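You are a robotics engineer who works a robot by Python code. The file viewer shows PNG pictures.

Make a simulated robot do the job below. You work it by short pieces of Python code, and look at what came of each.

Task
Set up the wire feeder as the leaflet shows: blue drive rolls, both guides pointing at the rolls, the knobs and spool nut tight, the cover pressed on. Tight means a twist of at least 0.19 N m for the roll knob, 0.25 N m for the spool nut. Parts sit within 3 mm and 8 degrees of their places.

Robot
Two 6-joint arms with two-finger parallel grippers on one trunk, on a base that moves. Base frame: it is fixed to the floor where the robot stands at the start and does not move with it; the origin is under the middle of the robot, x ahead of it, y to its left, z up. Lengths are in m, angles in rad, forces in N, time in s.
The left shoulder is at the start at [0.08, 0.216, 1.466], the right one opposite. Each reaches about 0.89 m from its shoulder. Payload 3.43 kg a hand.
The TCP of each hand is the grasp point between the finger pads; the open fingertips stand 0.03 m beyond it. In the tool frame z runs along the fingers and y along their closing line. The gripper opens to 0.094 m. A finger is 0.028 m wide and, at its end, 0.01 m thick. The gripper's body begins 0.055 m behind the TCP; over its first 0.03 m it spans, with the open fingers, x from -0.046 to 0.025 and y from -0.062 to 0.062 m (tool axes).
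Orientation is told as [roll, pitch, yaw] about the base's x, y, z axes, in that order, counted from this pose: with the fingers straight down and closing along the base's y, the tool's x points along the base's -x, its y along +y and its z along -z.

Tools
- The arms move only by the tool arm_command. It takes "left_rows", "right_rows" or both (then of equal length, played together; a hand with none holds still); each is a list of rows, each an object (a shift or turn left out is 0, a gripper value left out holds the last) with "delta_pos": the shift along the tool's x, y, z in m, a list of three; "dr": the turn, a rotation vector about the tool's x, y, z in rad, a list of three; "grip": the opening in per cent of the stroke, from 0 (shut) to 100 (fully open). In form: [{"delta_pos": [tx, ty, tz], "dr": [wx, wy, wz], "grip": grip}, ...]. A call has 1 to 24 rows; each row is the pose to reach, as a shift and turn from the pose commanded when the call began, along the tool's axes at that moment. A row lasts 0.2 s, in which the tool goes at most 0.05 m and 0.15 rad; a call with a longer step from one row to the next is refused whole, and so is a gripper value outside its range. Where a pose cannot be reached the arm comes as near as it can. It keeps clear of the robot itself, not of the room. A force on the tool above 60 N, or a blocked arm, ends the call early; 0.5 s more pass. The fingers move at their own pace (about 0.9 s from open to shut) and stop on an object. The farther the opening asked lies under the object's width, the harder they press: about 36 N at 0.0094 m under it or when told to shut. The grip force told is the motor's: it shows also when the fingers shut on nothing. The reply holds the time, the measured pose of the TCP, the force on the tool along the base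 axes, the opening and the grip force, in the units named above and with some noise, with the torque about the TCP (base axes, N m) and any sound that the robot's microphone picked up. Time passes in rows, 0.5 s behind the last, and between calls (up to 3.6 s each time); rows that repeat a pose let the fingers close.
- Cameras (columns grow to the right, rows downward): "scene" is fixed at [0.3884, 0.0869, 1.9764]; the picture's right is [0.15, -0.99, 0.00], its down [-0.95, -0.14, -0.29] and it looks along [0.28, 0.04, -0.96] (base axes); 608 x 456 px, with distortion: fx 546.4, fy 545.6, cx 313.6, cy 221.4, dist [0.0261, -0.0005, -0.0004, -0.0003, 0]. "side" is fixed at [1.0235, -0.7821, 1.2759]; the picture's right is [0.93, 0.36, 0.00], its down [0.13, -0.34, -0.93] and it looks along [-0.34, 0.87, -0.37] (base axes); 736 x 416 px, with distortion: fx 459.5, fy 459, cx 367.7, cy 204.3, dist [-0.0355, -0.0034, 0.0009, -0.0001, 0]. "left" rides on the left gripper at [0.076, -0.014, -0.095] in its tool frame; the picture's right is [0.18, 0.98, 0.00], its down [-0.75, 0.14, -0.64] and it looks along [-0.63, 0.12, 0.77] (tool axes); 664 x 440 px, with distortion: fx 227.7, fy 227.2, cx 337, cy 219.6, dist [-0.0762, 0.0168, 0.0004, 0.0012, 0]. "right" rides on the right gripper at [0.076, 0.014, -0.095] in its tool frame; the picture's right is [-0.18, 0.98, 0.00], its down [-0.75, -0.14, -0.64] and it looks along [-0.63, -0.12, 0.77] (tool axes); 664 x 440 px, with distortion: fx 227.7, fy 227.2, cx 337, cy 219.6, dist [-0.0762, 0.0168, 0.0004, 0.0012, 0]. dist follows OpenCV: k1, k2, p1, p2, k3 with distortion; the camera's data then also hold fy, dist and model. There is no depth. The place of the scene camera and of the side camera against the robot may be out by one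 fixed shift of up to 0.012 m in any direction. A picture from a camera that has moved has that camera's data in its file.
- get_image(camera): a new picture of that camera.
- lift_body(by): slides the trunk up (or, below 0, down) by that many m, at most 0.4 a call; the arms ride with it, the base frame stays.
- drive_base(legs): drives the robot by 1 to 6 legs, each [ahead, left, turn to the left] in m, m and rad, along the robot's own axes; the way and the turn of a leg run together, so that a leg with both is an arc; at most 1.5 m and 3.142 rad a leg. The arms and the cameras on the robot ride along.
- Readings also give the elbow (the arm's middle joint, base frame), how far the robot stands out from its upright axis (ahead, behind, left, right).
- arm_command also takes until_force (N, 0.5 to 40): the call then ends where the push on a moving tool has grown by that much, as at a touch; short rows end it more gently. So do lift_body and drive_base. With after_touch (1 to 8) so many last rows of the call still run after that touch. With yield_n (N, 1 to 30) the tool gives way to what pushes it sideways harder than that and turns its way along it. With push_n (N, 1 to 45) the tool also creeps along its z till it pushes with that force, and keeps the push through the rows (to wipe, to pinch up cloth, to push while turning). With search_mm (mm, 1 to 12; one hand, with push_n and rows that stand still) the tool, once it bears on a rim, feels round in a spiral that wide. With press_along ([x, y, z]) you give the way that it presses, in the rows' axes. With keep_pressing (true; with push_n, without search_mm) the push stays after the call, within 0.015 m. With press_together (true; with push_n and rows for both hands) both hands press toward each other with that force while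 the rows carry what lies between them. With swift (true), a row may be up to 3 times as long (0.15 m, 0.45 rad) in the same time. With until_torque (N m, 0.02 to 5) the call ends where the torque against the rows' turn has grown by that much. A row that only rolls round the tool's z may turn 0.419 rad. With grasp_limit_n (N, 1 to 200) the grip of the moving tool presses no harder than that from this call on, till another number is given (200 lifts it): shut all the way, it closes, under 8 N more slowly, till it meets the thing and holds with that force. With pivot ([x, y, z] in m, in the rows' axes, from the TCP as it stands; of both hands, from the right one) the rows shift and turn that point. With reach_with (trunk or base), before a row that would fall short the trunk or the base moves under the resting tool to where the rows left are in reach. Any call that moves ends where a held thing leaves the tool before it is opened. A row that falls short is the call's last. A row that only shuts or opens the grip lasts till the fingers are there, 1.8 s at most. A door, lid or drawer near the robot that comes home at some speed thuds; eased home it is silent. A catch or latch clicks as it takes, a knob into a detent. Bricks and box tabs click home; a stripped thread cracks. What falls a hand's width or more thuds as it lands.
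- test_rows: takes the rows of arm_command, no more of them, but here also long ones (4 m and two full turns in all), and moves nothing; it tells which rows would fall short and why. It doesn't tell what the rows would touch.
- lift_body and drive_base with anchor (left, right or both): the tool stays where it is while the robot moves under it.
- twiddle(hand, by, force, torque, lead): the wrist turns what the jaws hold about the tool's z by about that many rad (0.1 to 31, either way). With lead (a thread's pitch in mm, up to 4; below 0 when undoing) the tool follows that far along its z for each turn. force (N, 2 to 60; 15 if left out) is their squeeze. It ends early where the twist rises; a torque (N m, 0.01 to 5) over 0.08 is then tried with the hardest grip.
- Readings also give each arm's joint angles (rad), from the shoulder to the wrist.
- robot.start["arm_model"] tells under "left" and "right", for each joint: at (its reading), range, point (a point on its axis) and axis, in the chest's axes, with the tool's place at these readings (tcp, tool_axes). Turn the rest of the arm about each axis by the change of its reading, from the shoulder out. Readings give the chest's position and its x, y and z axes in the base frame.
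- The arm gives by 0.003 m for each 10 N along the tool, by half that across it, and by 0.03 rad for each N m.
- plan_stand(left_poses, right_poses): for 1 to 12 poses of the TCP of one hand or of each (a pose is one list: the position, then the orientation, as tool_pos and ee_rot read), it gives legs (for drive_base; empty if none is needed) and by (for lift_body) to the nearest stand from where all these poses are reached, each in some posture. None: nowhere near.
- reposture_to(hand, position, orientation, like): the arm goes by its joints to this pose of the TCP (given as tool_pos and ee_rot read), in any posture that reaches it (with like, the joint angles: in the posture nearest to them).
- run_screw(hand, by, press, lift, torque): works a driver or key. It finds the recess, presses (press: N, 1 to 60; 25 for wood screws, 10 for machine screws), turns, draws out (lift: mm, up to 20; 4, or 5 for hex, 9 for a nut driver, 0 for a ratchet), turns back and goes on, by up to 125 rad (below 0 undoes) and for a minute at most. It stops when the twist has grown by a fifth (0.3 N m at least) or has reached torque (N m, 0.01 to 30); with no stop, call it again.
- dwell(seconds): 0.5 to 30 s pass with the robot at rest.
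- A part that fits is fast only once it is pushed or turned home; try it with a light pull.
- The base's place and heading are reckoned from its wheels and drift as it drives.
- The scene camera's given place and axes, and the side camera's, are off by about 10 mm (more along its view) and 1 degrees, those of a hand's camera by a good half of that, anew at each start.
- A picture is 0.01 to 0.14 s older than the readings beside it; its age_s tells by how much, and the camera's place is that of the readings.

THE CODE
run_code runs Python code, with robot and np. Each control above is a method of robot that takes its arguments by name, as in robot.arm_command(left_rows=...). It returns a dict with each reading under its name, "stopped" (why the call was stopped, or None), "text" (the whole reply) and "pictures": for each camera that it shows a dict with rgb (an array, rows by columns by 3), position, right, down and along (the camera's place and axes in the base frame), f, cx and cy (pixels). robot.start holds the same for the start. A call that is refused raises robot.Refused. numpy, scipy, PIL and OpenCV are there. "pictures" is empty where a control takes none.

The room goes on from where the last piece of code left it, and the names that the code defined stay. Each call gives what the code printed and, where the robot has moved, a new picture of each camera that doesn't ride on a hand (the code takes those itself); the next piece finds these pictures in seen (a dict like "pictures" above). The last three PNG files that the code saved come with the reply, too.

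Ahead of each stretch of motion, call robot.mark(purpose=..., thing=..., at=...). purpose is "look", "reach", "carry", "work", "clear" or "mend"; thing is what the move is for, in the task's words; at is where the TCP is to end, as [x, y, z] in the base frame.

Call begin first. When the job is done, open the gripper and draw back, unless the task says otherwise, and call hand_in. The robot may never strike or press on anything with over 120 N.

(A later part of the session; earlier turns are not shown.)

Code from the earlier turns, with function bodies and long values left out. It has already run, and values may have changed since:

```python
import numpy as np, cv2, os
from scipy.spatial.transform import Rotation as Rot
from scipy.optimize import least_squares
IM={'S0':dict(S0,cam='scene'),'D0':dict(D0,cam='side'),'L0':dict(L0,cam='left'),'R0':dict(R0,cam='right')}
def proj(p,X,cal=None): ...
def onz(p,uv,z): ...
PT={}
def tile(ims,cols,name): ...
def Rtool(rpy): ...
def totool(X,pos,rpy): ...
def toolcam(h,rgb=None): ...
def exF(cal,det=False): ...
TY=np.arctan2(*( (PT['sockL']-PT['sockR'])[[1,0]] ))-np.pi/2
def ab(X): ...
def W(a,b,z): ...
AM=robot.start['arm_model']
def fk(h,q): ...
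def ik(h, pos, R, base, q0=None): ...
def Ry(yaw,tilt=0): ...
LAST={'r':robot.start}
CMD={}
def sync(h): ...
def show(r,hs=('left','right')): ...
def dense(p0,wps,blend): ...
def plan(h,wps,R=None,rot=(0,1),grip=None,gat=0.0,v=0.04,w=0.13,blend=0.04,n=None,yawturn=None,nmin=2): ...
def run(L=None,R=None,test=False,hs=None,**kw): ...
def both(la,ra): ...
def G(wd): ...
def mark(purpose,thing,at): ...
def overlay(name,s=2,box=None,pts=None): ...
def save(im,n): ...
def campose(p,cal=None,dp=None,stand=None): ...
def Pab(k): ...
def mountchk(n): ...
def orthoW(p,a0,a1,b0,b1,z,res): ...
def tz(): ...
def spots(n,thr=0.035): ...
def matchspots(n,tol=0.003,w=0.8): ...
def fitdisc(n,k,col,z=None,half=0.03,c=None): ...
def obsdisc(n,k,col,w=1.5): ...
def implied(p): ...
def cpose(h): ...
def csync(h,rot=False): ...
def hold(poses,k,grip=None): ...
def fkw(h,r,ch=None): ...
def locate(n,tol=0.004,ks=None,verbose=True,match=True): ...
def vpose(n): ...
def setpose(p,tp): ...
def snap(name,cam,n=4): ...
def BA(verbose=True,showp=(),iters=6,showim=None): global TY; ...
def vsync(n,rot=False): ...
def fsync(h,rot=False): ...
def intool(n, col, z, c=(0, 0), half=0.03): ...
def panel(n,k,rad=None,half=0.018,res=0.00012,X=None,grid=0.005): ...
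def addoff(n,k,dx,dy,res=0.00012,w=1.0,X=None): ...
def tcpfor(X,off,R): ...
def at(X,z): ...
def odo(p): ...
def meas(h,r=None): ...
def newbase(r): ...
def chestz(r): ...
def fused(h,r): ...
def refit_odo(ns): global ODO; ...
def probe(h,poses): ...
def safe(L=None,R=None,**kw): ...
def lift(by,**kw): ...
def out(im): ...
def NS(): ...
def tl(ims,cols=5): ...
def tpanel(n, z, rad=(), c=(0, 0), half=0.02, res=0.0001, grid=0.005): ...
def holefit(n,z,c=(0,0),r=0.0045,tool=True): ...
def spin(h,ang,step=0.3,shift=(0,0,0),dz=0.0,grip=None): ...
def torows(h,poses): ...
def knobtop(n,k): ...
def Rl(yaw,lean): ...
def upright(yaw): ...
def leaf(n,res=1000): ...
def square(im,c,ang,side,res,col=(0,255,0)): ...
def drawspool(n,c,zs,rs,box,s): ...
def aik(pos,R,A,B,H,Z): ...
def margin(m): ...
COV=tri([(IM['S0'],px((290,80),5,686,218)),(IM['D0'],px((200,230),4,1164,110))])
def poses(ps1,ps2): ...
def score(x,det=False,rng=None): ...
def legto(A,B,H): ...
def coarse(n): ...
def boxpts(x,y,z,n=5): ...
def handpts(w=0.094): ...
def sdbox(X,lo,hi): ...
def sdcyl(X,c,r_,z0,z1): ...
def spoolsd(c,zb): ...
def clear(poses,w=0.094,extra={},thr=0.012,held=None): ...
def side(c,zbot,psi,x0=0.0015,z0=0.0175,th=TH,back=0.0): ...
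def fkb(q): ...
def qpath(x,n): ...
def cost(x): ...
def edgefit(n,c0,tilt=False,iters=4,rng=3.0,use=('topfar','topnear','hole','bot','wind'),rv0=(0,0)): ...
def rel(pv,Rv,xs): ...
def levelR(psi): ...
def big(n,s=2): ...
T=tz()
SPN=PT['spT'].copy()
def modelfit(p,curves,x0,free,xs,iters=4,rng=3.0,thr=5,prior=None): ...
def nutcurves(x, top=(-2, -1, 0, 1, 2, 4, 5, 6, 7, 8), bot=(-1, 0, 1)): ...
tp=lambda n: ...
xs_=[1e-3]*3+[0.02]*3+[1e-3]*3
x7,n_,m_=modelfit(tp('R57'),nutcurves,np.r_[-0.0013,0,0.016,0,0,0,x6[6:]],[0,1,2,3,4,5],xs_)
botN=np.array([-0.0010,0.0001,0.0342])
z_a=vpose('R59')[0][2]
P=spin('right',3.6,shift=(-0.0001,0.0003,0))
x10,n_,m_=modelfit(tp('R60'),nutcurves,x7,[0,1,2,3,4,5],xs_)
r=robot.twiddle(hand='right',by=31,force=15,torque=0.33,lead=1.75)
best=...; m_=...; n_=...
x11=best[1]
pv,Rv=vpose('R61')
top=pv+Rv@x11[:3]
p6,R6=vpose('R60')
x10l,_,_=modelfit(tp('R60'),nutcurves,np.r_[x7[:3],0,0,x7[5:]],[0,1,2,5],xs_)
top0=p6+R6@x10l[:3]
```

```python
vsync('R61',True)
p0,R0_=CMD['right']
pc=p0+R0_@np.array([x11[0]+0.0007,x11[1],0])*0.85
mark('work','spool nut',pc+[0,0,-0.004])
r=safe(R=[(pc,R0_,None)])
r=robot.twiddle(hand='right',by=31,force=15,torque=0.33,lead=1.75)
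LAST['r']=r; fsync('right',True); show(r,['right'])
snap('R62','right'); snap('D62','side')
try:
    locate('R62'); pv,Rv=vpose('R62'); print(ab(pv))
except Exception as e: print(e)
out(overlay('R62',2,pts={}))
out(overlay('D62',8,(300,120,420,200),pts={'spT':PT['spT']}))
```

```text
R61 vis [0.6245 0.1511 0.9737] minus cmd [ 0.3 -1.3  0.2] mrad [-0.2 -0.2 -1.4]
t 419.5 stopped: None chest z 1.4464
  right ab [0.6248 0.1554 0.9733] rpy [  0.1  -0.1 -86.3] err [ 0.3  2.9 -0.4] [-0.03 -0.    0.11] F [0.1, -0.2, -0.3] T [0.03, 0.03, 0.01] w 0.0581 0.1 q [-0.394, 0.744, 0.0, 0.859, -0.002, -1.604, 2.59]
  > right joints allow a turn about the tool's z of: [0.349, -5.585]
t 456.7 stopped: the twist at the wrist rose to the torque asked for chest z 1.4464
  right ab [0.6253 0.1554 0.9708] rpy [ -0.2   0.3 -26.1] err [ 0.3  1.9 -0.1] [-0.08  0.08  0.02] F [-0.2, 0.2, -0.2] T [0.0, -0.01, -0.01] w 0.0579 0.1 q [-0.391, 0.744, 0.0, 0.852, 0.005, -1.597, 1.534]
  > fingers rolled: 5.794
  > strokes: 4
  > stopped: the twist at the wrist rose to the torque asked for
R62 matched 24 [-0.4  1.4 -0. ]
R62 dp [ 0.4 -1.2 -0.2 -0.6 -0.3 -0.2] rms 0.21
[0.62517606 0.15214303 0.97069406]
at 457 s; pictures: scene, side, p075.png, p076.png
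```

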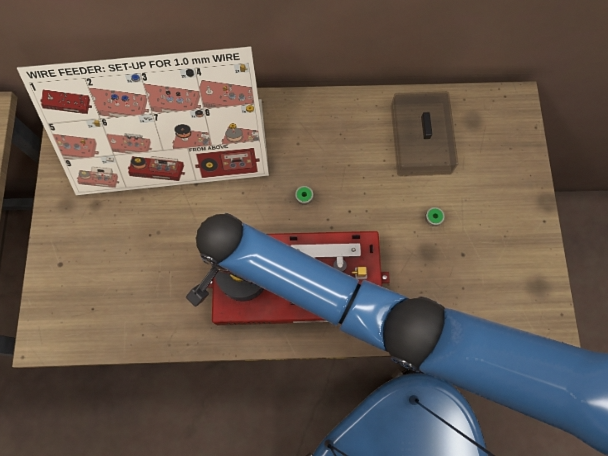

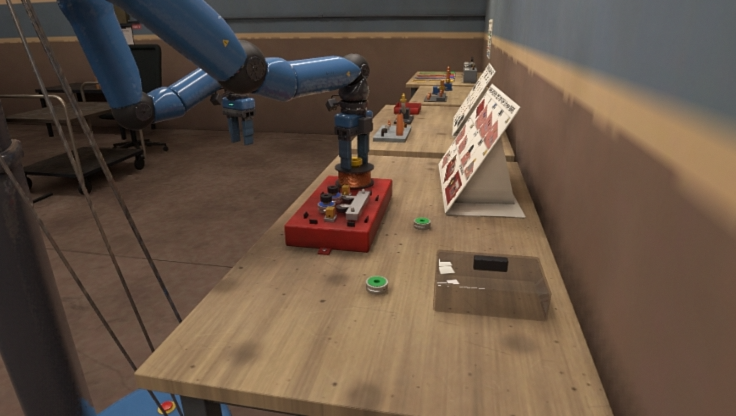

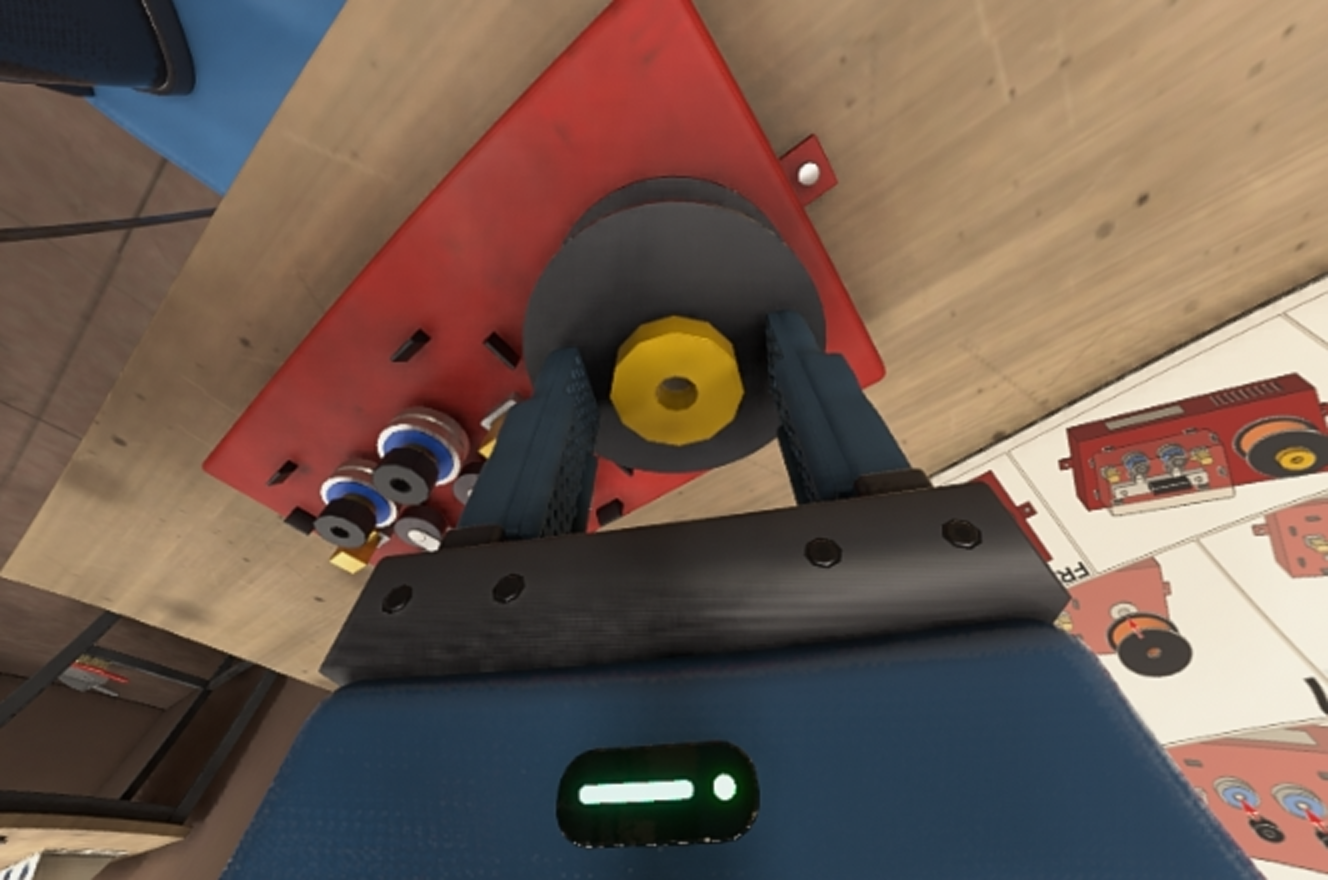

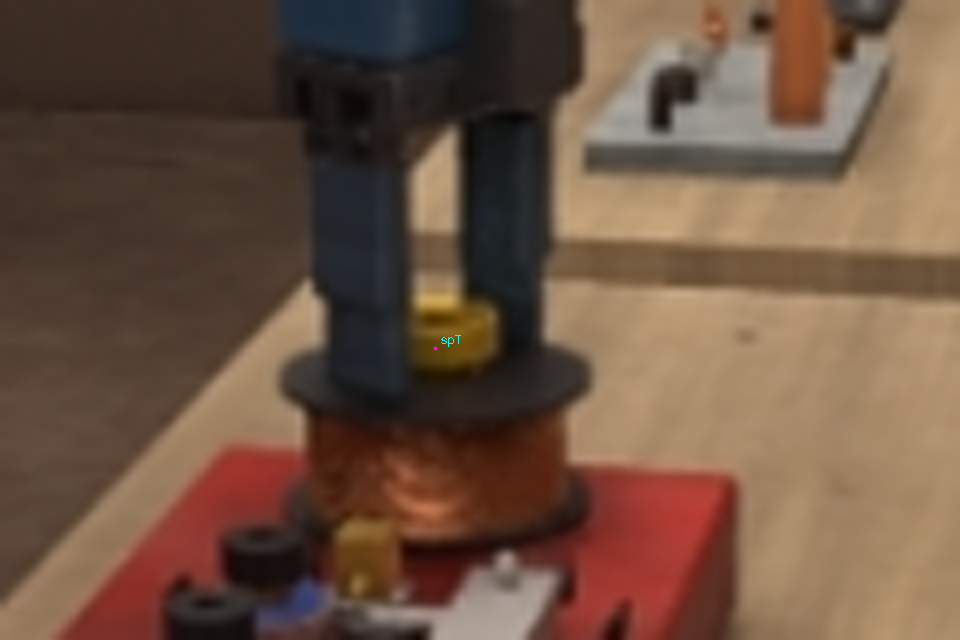

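```python
best=None
for yw in np.radians([-10,0,10]):
    x12,n_,m_=modelfit(tp('R62'),nutcurves,np.r_[-0.0005,0,0.0155,0,0,yw,x7[6:]],[0,1,2,5],xs_); print(x12.round(4),n_,m_)
    if best is None or m_<best[0]: best=(m_,x12)
x12=best[1]
pv,Rv=vpose('R62'); top=pv+Rv@x12[:3]
x=edgefit('R62',at(SPN,0.8904),use=('topnear','bot','topfar'))
print('nut top',ab(top).round(4),'over spool top',top[2]-x[2]-0.045,'nut height',PT['nut'][2]-T)
print(COV)
def views(X,maxd=0.5,k=8,cams=('right','left')):
    c=[]
    for n,p_ in IM.items():
        if p_['cam'] in cams:
            t_,R_=campose(p_); Xc=(X-t_)@R_
            if Xc[2]>0.02 and np.hypot(*Xc[:2])/Xc[2]<1.6:
                u=proj(p_,X)[0]
                if 10<u[0]<654 and 10<u[1]<430 and (u[1]<240 or u[0]<150 or u[0]>560): c.append((round(float(np.linalg.norm(Xc)),3),n,u.round().tolist()))
    c.sort(); return c[:k]
print(views(W(0.944,-0.24,0.91),k=16))
out(overlay('S56',8,(380,80,470,185),pts={}))
out(overlay('D56',8,(420,235,560,330),pts={}))
```

```text
[ 0.0004 -0.0002  0.0142  0.      0.     -0.1197  0.0192  0.0122  0.0063] 101 0.2
[ 0.0003 -0.0002  0.0143  0.      0.     -0.1165  0.0192  0.0122  0.0063] 101 0.21
[ 3.000e-04 -3.000e-04  1.420e-02  0.000e+00  0.000e+00  3.999e-01
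  1.920e-02  1.220e-02  6.300e-03] 101 0.2
R62 spool bottom centre [0.6253 0.1511 0.8916] tilt deg [0. 0.] n 88 med 0.25
nut top [0.6247 0.1521 0.9565] over spool top 0.01988644880424688 nut height 0.01851963738571183
[ 0.96978135 -0.09166546  0.91109999]
[(0.181, 'R40', [608.0, 191.0]), (0.233, 'R5', [108.0, 88.0]), (0.251, 'R8', [148.0, 171.0]), (0.276, 'R30', [617.0, 267.0]), (0.308, 'R16', [28.0, 245.0]), (0.318, 'R13', [58.0, 225.0]), (0.389, 'R1', [21.0, 188.0]), (0.415, 'R44', [597.0, 317.0]), (0.426, 'R43', [573.0, 294.0]), (0.431, 'R45', [566.0, 285.0]), (0.474, 'R49', [98.0, 48.0]), (0.474, 'R50', [99.0, 50.0]), (0.48, 'R51', [123.0, 78.0]), (0.497, 'R33', [598.0, 333.0]), (0.497, 'R34', [598.0, 333.0]), (0.5, 'R32', [588.0, 322.0])]
at 457 s; pictures: p077.png, p078.png
```

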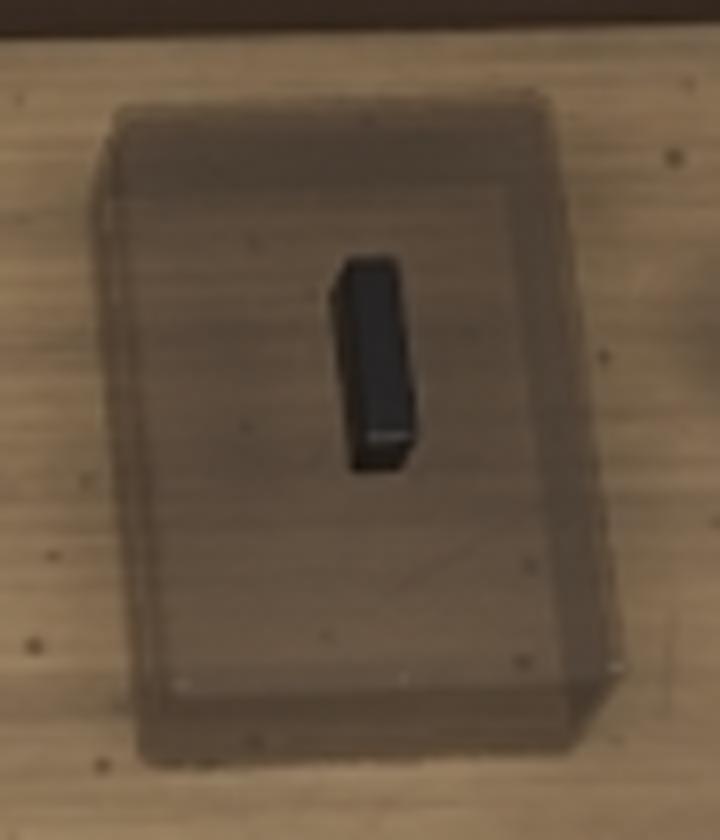

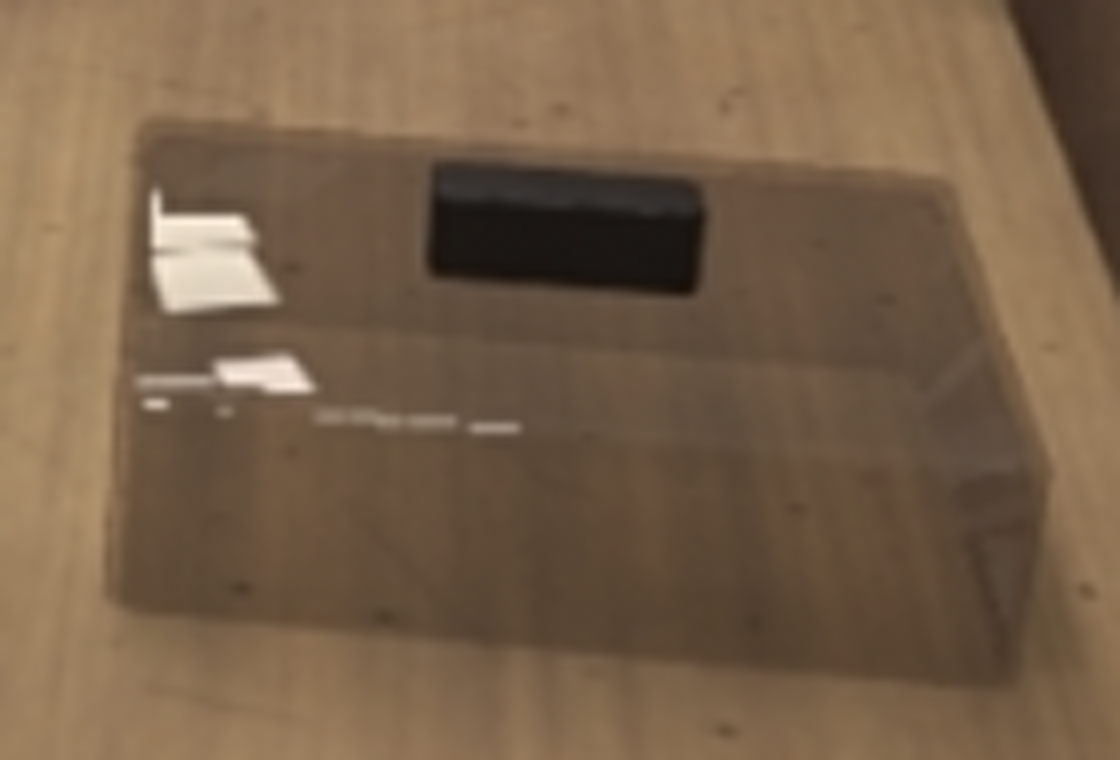

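```python
def zp(u,v,box,s=8): return np.array([(u+0.5)/s-0.5+box[0],(v+0.5)/s-0.5+box[1]])
def covX(x,loc):
    # x: a,b,yaw,L,Wd,H,hl,hw,hh,da,db ; loc in cover frame (u long, v short, z up from rim)
    Rz=Rot.from_euler('z',TY+x[2]).as_matrix(); return np.atleast_2d(loc)@Rz.T+W(x[0],x[1],T)
def cc(x,su,sv,top): return [su*x[3]/2,sv*x[4]/2,x[5]*top]
def hc(x,su,sv,top): return [x[9]+su*x[6]/2,x[10]+sv*x[7]/2,x[5]+x[8]*top]
bS=(380,80); bD=(420,235)
obs=[('S56',cc,(1,1,1),zp(113,103,bS)),('S56',cc,(1,-1,1),zp(550,90,bS)),('S56',cc,(-1,-1,1),zp(628,675,bS)),('S56',cc,(-1,1,0),zp(140,770,bS)),('S56',cc,(-1,-1,0),zp(575,752,bS)),
('D56',cc,(-1,1,1),zp(138,118,bD)),('D56',cc,(1,1,1),zp(952,175,bD)),('D56',cc,(1,-1,1),zp(1055,472,bD)),('D56',cc,(-1,-1,0),zp(106,605,bD)),('D56',cc,(1,-1,0),zp(1020,692,bD)),
('S56',hc,(1,1,1),zp(345,258,bS)),('S56',hc,(1,-1,1),zp(398,256,bS)),('S56',hc,(-1,-1,1),zp(417,438,bS)),('S56',hc,(-1,1,0),zp(350,474,bS)),('S56',hc,(-1,-1,0),zp(402,472,bS)),
('D56',hc,(-1,1,1),zp(434,161,bD)),('D56',hc,(1,1,1),zp(700,180,bD)),('D56',hc,(-1,-1,0),zp(429,274,bD)),('D56',hc,(1,-1,0),zp(697,295,bD)),('D56',hc,(1,-1,1),zp(707,213,bD))]
f=lambda x: np.concatenate([proj(IM[n],covX(x,fn(x,*s)))[0]-u for n,fn,s,u in obs])
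s=least_squares(f,[0.944,-0.24,0,0.17,0.12,0.052,0.05,0.012,0.02,0,0],x_scale=1e-3); XC=s.x; print(XC.round(4),np.degrees(XC[2]),np.abs(s.fun).max())
def boxedges(x,fn):
    E=[]
    for top in(0,1):
        c_=[(1,1),(1,-1),(-1,-1),(-1,1)]
        for i in range(4): E.append((fn(x,*c_[i],top),fn(x,*c_[(i+1)%4],top)))
    for s_ in c_: E.append((fn(x,*s_,0),fn(x,*s_,1)))
    return np.array(E)
def drawE(n,E,s=2,box=None,col=(255,0,255),im=None,p=None):
    p=p or IM[n]; H_,W_=p['rgb'].shape[:2]; box=box or (0,0,W_,H_)
    if im is None: im=cv2.resize(p['rgb'][box[1]:box[3],box[0]:box[2]],None,fx=s,fy=s,interpolation=cv2.INTER_CUBIC)
    t,R=campose(p)
    for A_,B_ in E:
        X=A_+np.linspace(0,1,14)[:,None]*(B_-A_); Xc=(X-t)@R; X=X[(Xc[:,2]>0.01)&(np.hypot(Xc[:,0],Xc[:,1])<2*Xc[:,2])]
        if len(X):
            for u in proj(p,X): cv2.circle(im,tuple(int(v) for v in (((u-box[:2]+0.5)*s-0.5)*16).round()),20,col,-1,cv2.LINE_AA,4)
    return im
EW=lambda x: covX(x,np.r_[boxedges(x,cc),boxedges(x,hc)].reshape(-1,3)).reshape(-1,2,3)
tl([drawE(n,EW(XC),1.45) for n in ['R40','R5','R8','R30']],2)
tl([drawE(n,EW(XC),1.45) for n in ['R16','R13','R56','R57']],2)
```

```text
[ 9.441e-01 -2.417e-01  1.670e-02  1.785e-01  1.214e-01  5.180e-02
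  5.430e-02  1.350e-02  2.100e-02  4.000e-04  2.000e-04] 0.9542161633743206 0.786269764098904
at 457 s; pictures: p079.png, p080.png
```

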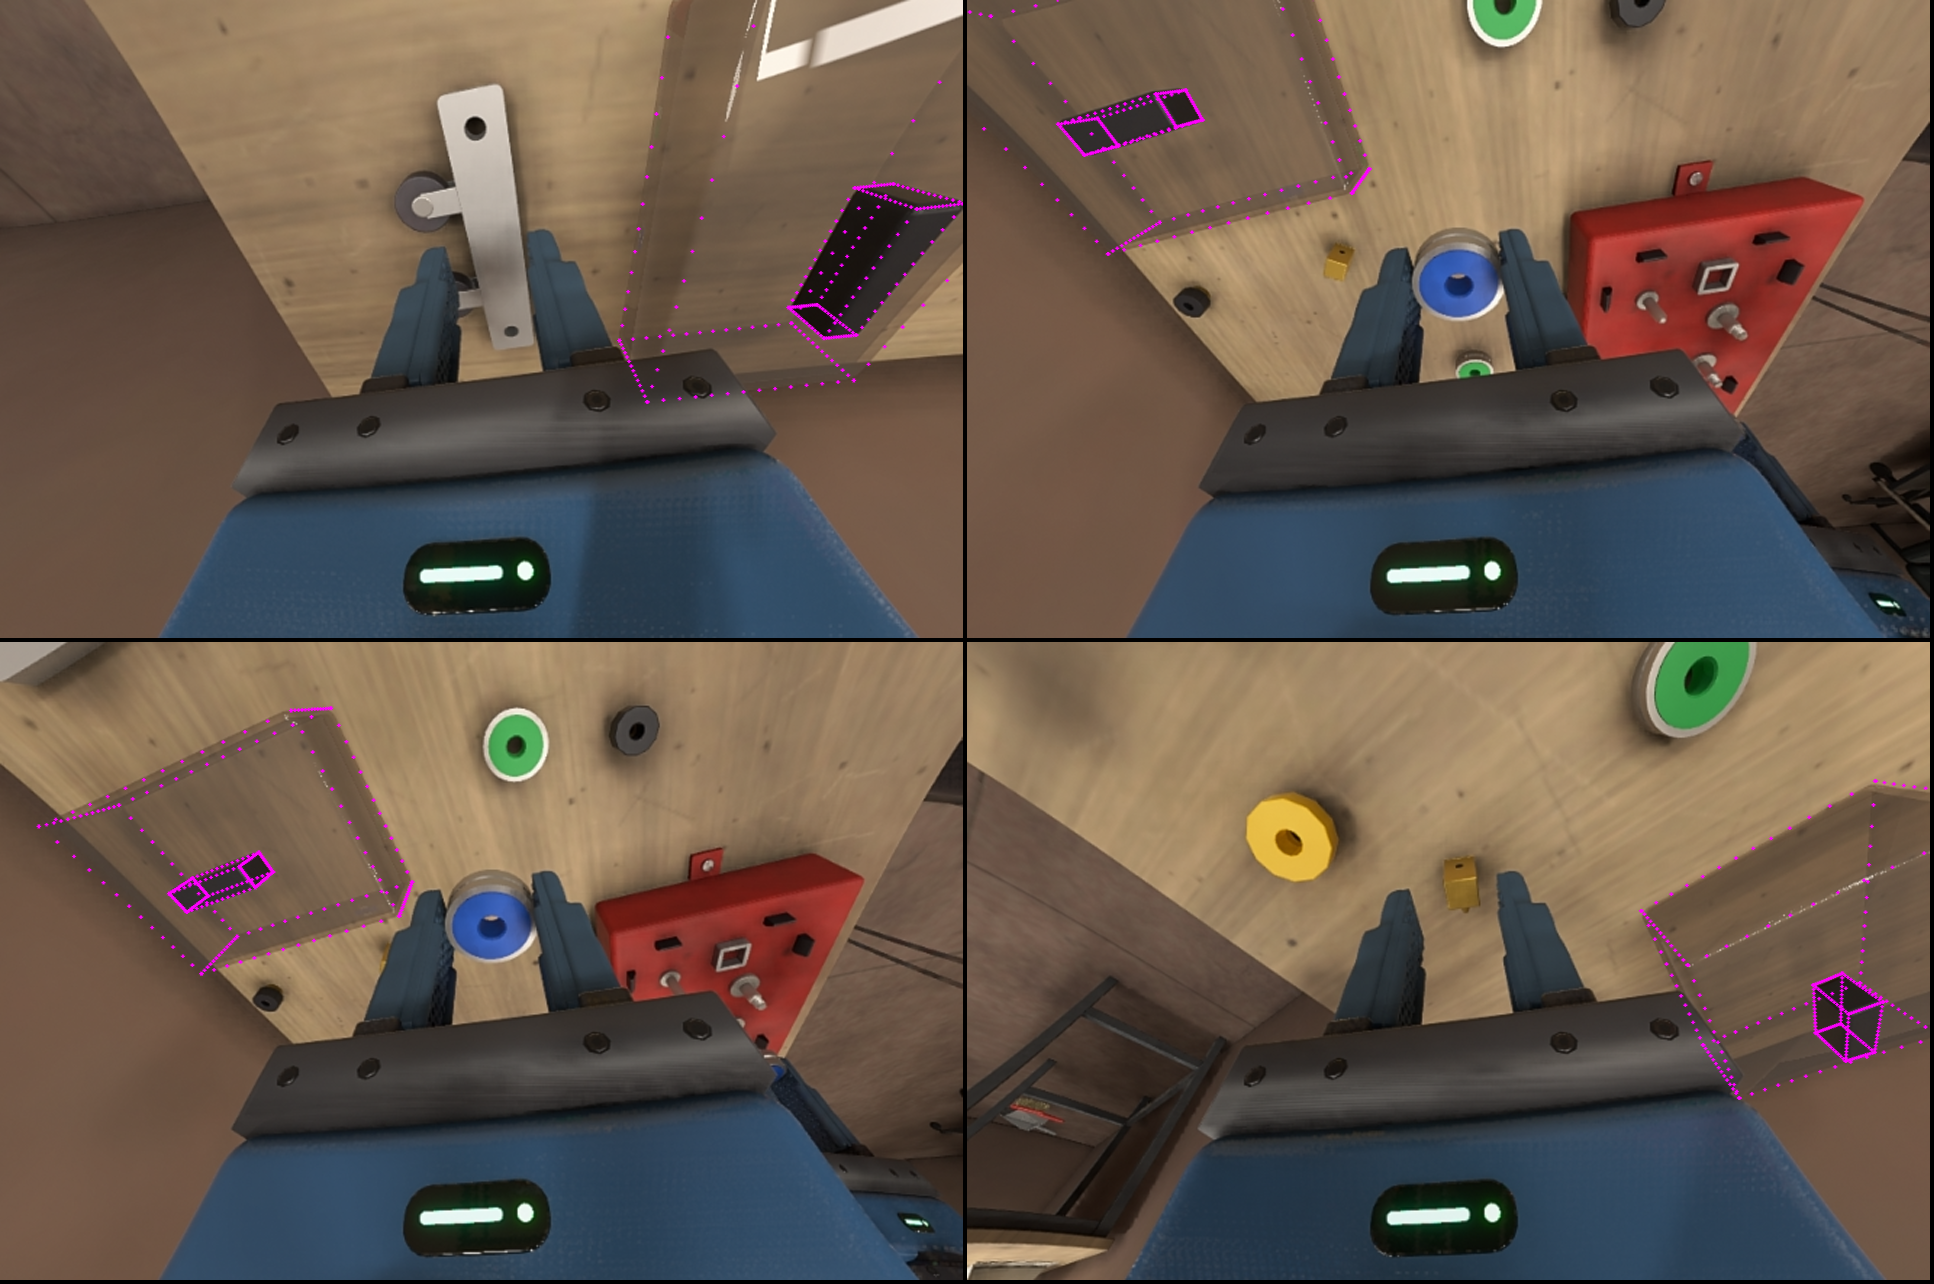

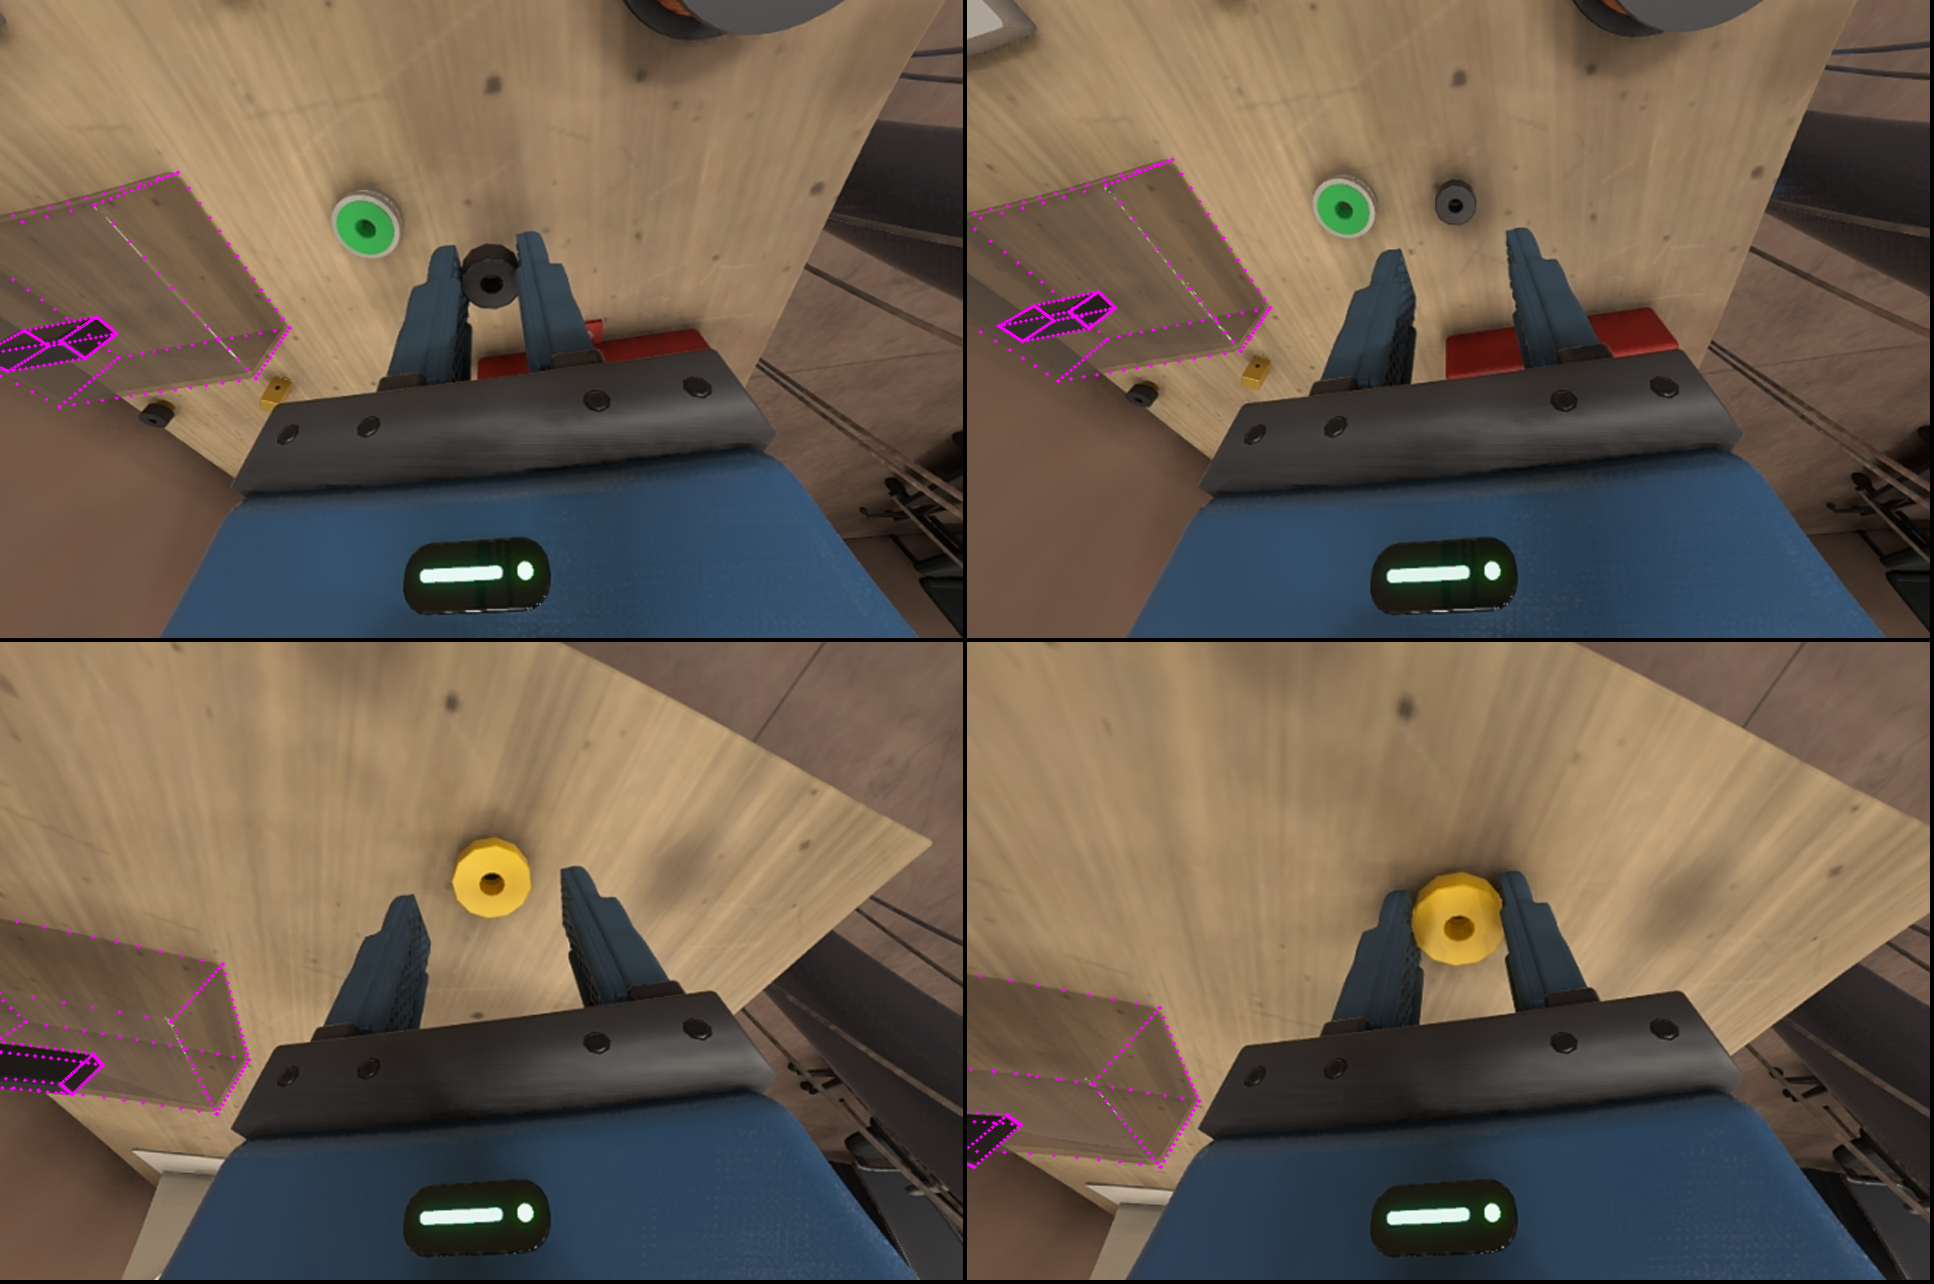

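```python
def handmask(n):
    m=np.ones(IM[n]['rgb'].shape[:2],np.uint8)
    if IM[n]['cam']=='right':
        cv2.fillPoly(m,[np.array([(100,440),(155,335),(186,274),(210,262),(245,195),(275,162),(300,162),(380,145),(410,145),(440,180),(475,230),(500,236),(545,300),(645,440)],np.int32)],0)
    elif IM[n]['cam']=='left':
        cv2.fillPoly(m,[np.array([(673-u,v) for u,v in [(100,440),(155,335),(186,274),(210,262),(245,195),(275,162),(300,162),(380,145),(410,145),(440,180),(475,230),(500,236),(545,300),(645,440)]],np.int32)],0)
    return m
def silh(c,hs,Rb,t):
    # silhouette edges of a box (centre c, half sizes hs, axes Rb) seen from t: list of (axis, s1, s2)
    tl_=Rb.T@(t-c); res=[]
    for ax in range(3):
        i,j=[k for k in range(3) if k!=ax]
        for si in(-1,1):
            for sj in(-1,1):
                if (si*tl_[i]>hs[i])!=(sj*tl_[j]>hs[j]): res.append((ax,i,j,si,sj))
    return res
def boxpts(c,hs,Rb,es,m=10,fr=0.75):
    X=[];Tg=[]
    for ax,i,j,si,sj in es:
        for s in np.linspace(-fr,fr,m):
            v=np.zeros(3); v[ax]=s*hs[ax]; v[i]=si*hs[i]; v[j]=sj*hs[j]; X.append(c+Rb@v); Tg.append(Rb[:,ax])
    return np.array(X),np.array(Tg)
def multifit(ns,boxes,x0,free,xs,iters=4,rng=2.5,thr=4,ms=None,views_=None,dark=True):
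    x=np.array(x0,float); xs=np.array(xs,float)
    for it in range(iters):
        D=[]
        for n in ns:
            p=views_[n] if views_ else IM[n]; img=p['rgb'].astype(np.float32); t,R=campose(p); mk=handmask(n)
            for bi,(c,hs,Rb) in enumerate(boxes(x)):
                es=silh(c,hs,Rb,t); m=ms[bi] if ms else 10
                if not es: continue
                X,Tg=boxpts(c,hs,Rb,es,m); Xc=(X-t)@R; ok=(Xc[:,2]>0.01)&(np.hypot(Xc[:,0],Xc[:,1])<1.75*Xc[:,2])
                if not ok.any(): continue
                uv=proj(p,X); tg=proj(p,X+1e-4*Tg)-uv; nr=np.c_[tg[:,1],-tg[:,0]]; nr/=np.linalg.norm(nr,axis=1)[:,None]+1e-12
                uc=proj(p,X+0.02*(c-X)); nr*=np.sign(((uv-uc)*nr).sum(1))[:,None]
                ok&=(uv[:,0]>5)&(uv[:,1]>5)&(uv[:,0]<img.shape[1]-6)&(uv[:,1]<img.shape[0]-6)
                ok[ok]&=mk[uv[ok,1].astype(int),uv[ok,0].astype(int)]>0
                if not ok.any(): continue
                R_=rng if it<2 else 1.3; s=np.arange(-R_,R_+.01,0.1); S_=(uv[:,None]+s[None,:,None]*nr[:,None]).astype(np.float32)
                smp=lambda o: cv2.remap(img,(S_[...,0]+o*nr[:,:1]).astype(np.float32),(S_[...,1]+o*nr[:,1:]).astype(np.float32),cv2.INTER_CUBIC)
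                gm=(smp(0.6)-smp(-0.6)).mean(2); j=gm.argmax(1); ok&=(gm.max(1)>thr)&(j>0)&(j<len(s)-1)
                if ok.any(): D.append((p,bi,es,m,ok,(uv+s[j][:,None]*nr)[ok],nr[ok]))
        def f(y):
            z=x.copy(); z[free]=y; B_=boxes(z)
            return np.concatenate([((proj(p,boxpts(*B_[bi],es,m)[0][ok])-tgt)*nr).sum(1) for p,bi,es,m,ok,tgt,nr in D])
        sol=least_squares(f,x[free],loss='cauchy',f_scale=0.3,x_scale=xs[free],max_nfev=15); x[free]=sol.x
    return x,len(sol.fun),np.median(np.abs(sol.fun)).round(2)
def covboxes(x):
    Rz=Rot.from_euler('z',TY+x[2]).as_matrix()
    return [(covX(x,[0,0,x[5]/2])[0],np.array([x[3],x[4],x[5]])/2,Rz),(covX(x,[x[9],x[10],x[5]+x[8]/2])[0],np.array(x[6:9])/2,Rz)]
nsC=['S56','D56','R40','R5','R8','R30','R16','R13','R56','R57']
XC2,n_,m_=multifit(nsC,covboxes,XC,list(range(11)),[1e-3,1e-3,0.01]+[1e-3]*8,ms=[14,6]); print(XC2.round(4),np.degrees(XC2[2]).round(2),n_,m_)
CLP=[ab(onz(IM['S56'],np.array(u)/2-0.25,0.895)) for u in [(587,477),(712,474),(558,502),(560,578),(743,497),(747,575),(590,606),(718,602)]]
print(np.round(CLP,4))
ims=[]
for c in CLP[:1]+CLP[2:5]+CLP[6:7]:
    X=W(*c); v=views(X,k=3); print(v)
    for d_,n,u in v:
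        u=np.array(u,int); b=(max(u[0]-25,0),max(u[1]-25,0),u[0]+25,u[1]+25); im=cv2.resize(IM[n]['rgb'][b[1]:b[3],b[0]:b[2]],(380,380),interpolation=cv2.INTER_CUBIC); im=(255*(im/255.)**0.6).astype(np.uint8); cv2.putText(im,n,(3,14),0,0.5,(255,255,0),1); ims.append(im)
tl(ims,5)
```

```text
[ 9.437e-01 -2.428e-01  1.650e-02  1.774e-01  1.205e-01  5.300e-02
  5.400e-02  1.450e-02  2.010e-02  5.000e-04  9.000e-04] 0.94 776 0.23
[[ 0.6996  0.0497  0.895 ]
 [ 0.6996 -0.0779  0.895 ]
 [ 0.674   0.0794  0.895 ]
 [ 0.5964  0.078   0.895 ]
 [ 0.6746 -0.1082  0.895 ]
 [ 0.5947 -0.1076  0.895 ]
 [ 0.5678  0.0487  0.895 ]
 [ 0.5686 -0.0774  0.895 ]]
[(0.132, 'R44', [375.0, 59.0]), (0.165, 'R43', [364.0, 59.0]), (0.166, 'R21', [474.0, 63.0])]
[(0.149, 'R34', [412.0, 131.0]), (0.15, 'R33', [413.0, 131.0]), (0.153, 'R21', [421.0, 18.0])]
[(0.145, 'R22', [355.0, 63.0]), (0.15, 'R21', [283.0, 82.0]), (0.15, 'R33', [287.0, 155.0])]
[(0.143, 'R26', [212.0, 33.0]), (0.152, 'R11', [185.0, 101.0]), (0.152, 'R25', [224.0, 31.0])]
[(0.147, 'R27', [455.0, 20.0]), (0.149, 'R22', [293.0, 103.0]), (0.162, 'L9', [404.0, 214.0])]
at 457 s; pictures: p081.png
```

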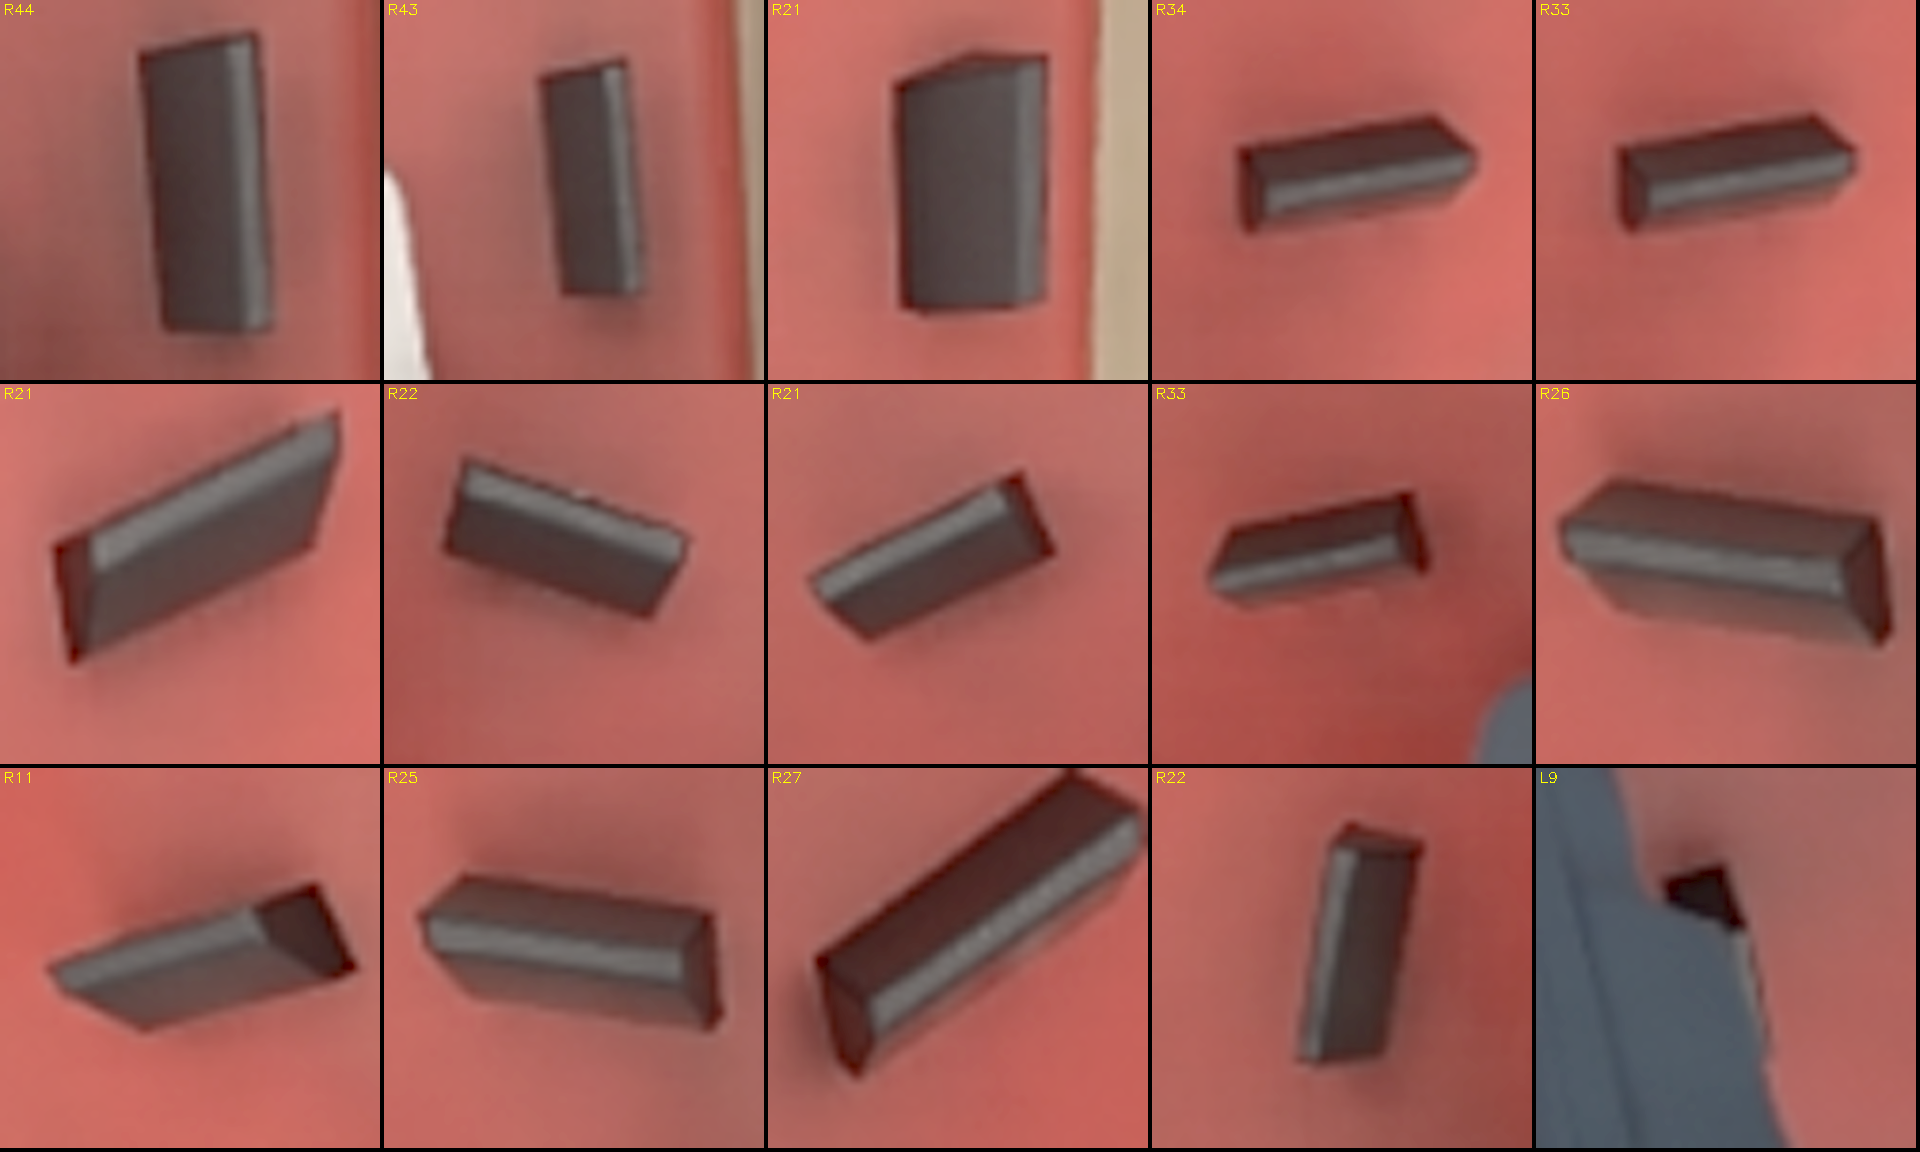

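```python
from scipy.spatial import ConvexHull
def clipV(x):
    # x: ac,bc,Da(inner base),Db,da,db,len,base w,top w,z0,h
    V=[]
    for nrm,D,offs in(((1,0),x[2],x[5]),((-1,0),x[2],x[5]),((0,1),x[3],x[4]),((0,-1),x[3],x[4])):
        n_=np.array(nrm,float); t_=np.array([-n_[1],n_[0]])
        for so in(-1,1):
            v=[]
            for sl in(-1,1):
                for u,z in((0,0),(x[7],0),(x[7],x[10]),(x[7]-x[8],x[10])):
                    q=np.array(x[:2])+n_*(D+u)+t_*(so*offs+sl*x[6]/2); v.append(W(q[0],q[1],x[9]+z))
            V.append(np.array(v))
    return V
xk=np.array([0.6345,-0.014,0.0615,0.0895,0.039,0.063,0.015,0.0055,0.002,0.889,0.012])
nsK=['R44','R43','R21','R34','R33','R22','R26','R11','R25','R27','R58','R62','R5','R8','R37','R38','R19']
for it in range(4):
    D=[]
    for n in nsK:
        p=IM[n]; img=p['rgb'].astype(np.float32); t,R=campose(p); mk=handmask(n)
        for ci,v in enumerate(clipV(xk)):
            Xc=(v-t)@R
            if (Xc[:,2]<0.02).any() or (np.hypot(Xc[:,0],Xc[:,1])>1.7*Xc[:,2]).any() or np.linalg.norm(Xc[0])>0.25: continue
            uv=proj(p,v)
            if uv.min()<5 or uv[:,0].max()>658 or uv[:,1].max()>434 or not mk[uv[:,1].astype(int),uv[:,0].astype(int)].all(): continue
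            hv=ConvexHull(uv).vertices; I=[];J=[];S_=[]
            for i,j in zip(hv,np.roll(hv,-1)):
                L_=np.linalg.norm(uv[i]-uv[j])
                if L_>5:
                    for s in np.linspace(0.25,0.75,int(min(4,L_/4))+1): I.append(i);J.append(j);S_.append(s)
            I=np.array(I);J=np.array(J);S_=np.array(S_)[:,None]
            if not len(I): continue
            u=proj(p,v[I]*(1-S_)+v[J]*S_); tg=uv[J]-uv[I]; nr=np.c_[tg[:,1],-tg[:,0]]; nr/=np.linalg.norm(nr,axis=1)[:,None]; nr*=np.sign(((u-uv.mean(0))*nr).sum(1))[:,None]
            R_=3.5 if it<2 else 1.5; s=np.arange(-R_,R_+.01,0.1); Sx=(u[:,None]+s[None,:,None]*nr[:,None]).astype(np.float32)
            smp=lambda o: cv2.remap(img[...,0],(Sx[...,0]+o*nr[:,:1]).astype(np.float32),(Sx[...,1]+o*nr[:,1:]).astype(np.float32),cv2.INTER_CUBIC)
            gm=smp(0.6)-smp(-0.6); j=gm.argmax(1); ok=(gm.max(1)>20)&(j>0)&(j<len(s)-1)
            if ok.any(): D.append((p,ci,I[ok],J[ok],S_[ok],(u+s[j][:,None]*nr)[ok],nr[ok]))
    def f(y):
        V=clipV(y); return np.concatenate([((proj(p,V[ci][I]*(1-S_)+V[ci][J]*S_)-tgt)*nr).sum(1) for p,ci,I,J,S_,tgt,nr in D])
    sol=least_squares(f,xk,loss='cauchy',f_scale=0.4,x_scale=1e-3,max_nfev=12); xk=sol.x
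print(xk.round(4),len(D),np.median(np.abs(sol.fun)).round(2), 'gap',2*xk[2],2*xk[3])
XC=XC2; HND=covX(XC,[0,0,XC[5]+XC[8]])[0]; print('handle top',ab(HND))
for Z in [1.446,1.42,1.40,1.385]:
    for nm,X,yw in [('hover',at(HND,HND[2]+0.042),0),('grasp',at(HND,HND[2]+0.014),0)]:
        q,e=ik('right',X,Ry(yw),(0.1858,-0.2252,0.842,Z),LAST['r']['right_joint angles']); print(Z,nm,q.round(2),round(e,4))
for Z in [1.446,1.47,1.49,1.505]:
    for nm,X,yw in [('over',W(0.6347,-0.014,0.94+0.073+0.014),90),('over-',W(0.6347,-0.014,0.94+0.073+0.014),-90),('mid',W(0.79,-0.13,0.945+0.073+0.014),45),('seat',W(0.6347,-0.014,0.889+0.073+0.014),90)]:
        q,e=ik('right',X,Ry(yw),(0.1858,-0.2252,0.842,Z),[0,0.2,0,1.6,0,-1.8,0]); print(Z,nm,q.round(2),round(e,4))
print(AM['right']['range'])
```

```text
[ 0.6347 -0.014   0.0627  0.0904  0.0399  0.0638  0.0159  0.0063  0.004
  0.8894  0.0096] 46 0.29 gap 0.1253984831778022 0.18089273639730374
handle top [ 0.94365838 -0.24278236  0.91222067]
1.446 hover [ 0.48  0.87  0.    0.57 -0.   -1.43  0.21] 0.0
1.446 grasp [ 0.48  0.98  0.    0.25 -0.   -1.22  0.21] 0.0015
1.42 hover [ 0.48  0.83  0.    0.72 -0.   -1.55  0.21] 0.0
1.42 grasp [ 0.48  0.87  0.    0.55 -0.   -1.42  0.21] 0.0
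1.4 hover [ 0.48  0.82  0.    0.8   0.   -1.62  0.21] 0.0
1.4 grasp [ 0.48  0.84  0.    0.68 -0.   -1.52  0.21] 0.0
1.385 hover [ 0.48  0.82  0.    0.85  0.   -1.67  0.21] 0.0
1.385 grasp [ 0.48  0.83  0.    0.75 -0.   -1.57  0.21] 0.0
1.446 over [-0.2   0.33  0.    1.72  0.   -2.01 -0.68] 0.0094
1.446 over- [-0.2   0.33  0.    1.72  0.   -2.01  2.46] 0.0094
1.446 mid [ 0.19  0.47  0.    1.52  0.   -1.99 -0.29] 0.0
1.446 seat [-0.2   0.3   0.    1.6   0.   -1.91 -0.68] 0.0
1.47 over [-0.2   0.32  0.    1.66  0.   -1.98 -0.68] 0.0
1.47 over- [-0.2   0.32  0.    1.66  0.   -1.98  2.46] 0.0
1.47 mid [ 0.19  0.45  0.    1.47  0.   -1.93 -0.29] 0.0
1.47 seat [-0.2   0.29  0.    1.54  0.   -1.84 -0.68] 0.0
1.49 over [-0.2   0.31  0.    1.62  0.   -1.93 -0.68] 0.0
1.49 over- [-0.2   0.31  0.    1.62  0.   -1.93  2.46] 0.0
1.49 mid [ 0.19  0.44  0.    1.43  0.   -1.87 -0.29] 0.0
1.49 seat [-0.2   0.28  0.    1.49  0.   -1.78 -0.68] 0.0
1.505 over [-0.2   0.3   0.    1.58  0.   -1.88 -0.68] 0.0
1.505 over- [-0.2   0.3   0.    1.58  0.   -1.88  2.46] 0.0
1.505 mid [ 0.19  0.43  0.    1.39  0.   -1.83 -0.29] 0.0
1.505 seat [-0.2   0.28  0.    1.45  0.   -1.73 -0.68] 0.0
[[-1.8675, 1.8675], [-1.15192, 2.16421], [0.0, 0.0], [0.03491, 2.56563], [-2.86234, 2.86234], [-2.00713, 2.00713], [-3.00197, 3.00197]]
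at 457 s; pictures: none, as the robot has not moved
```

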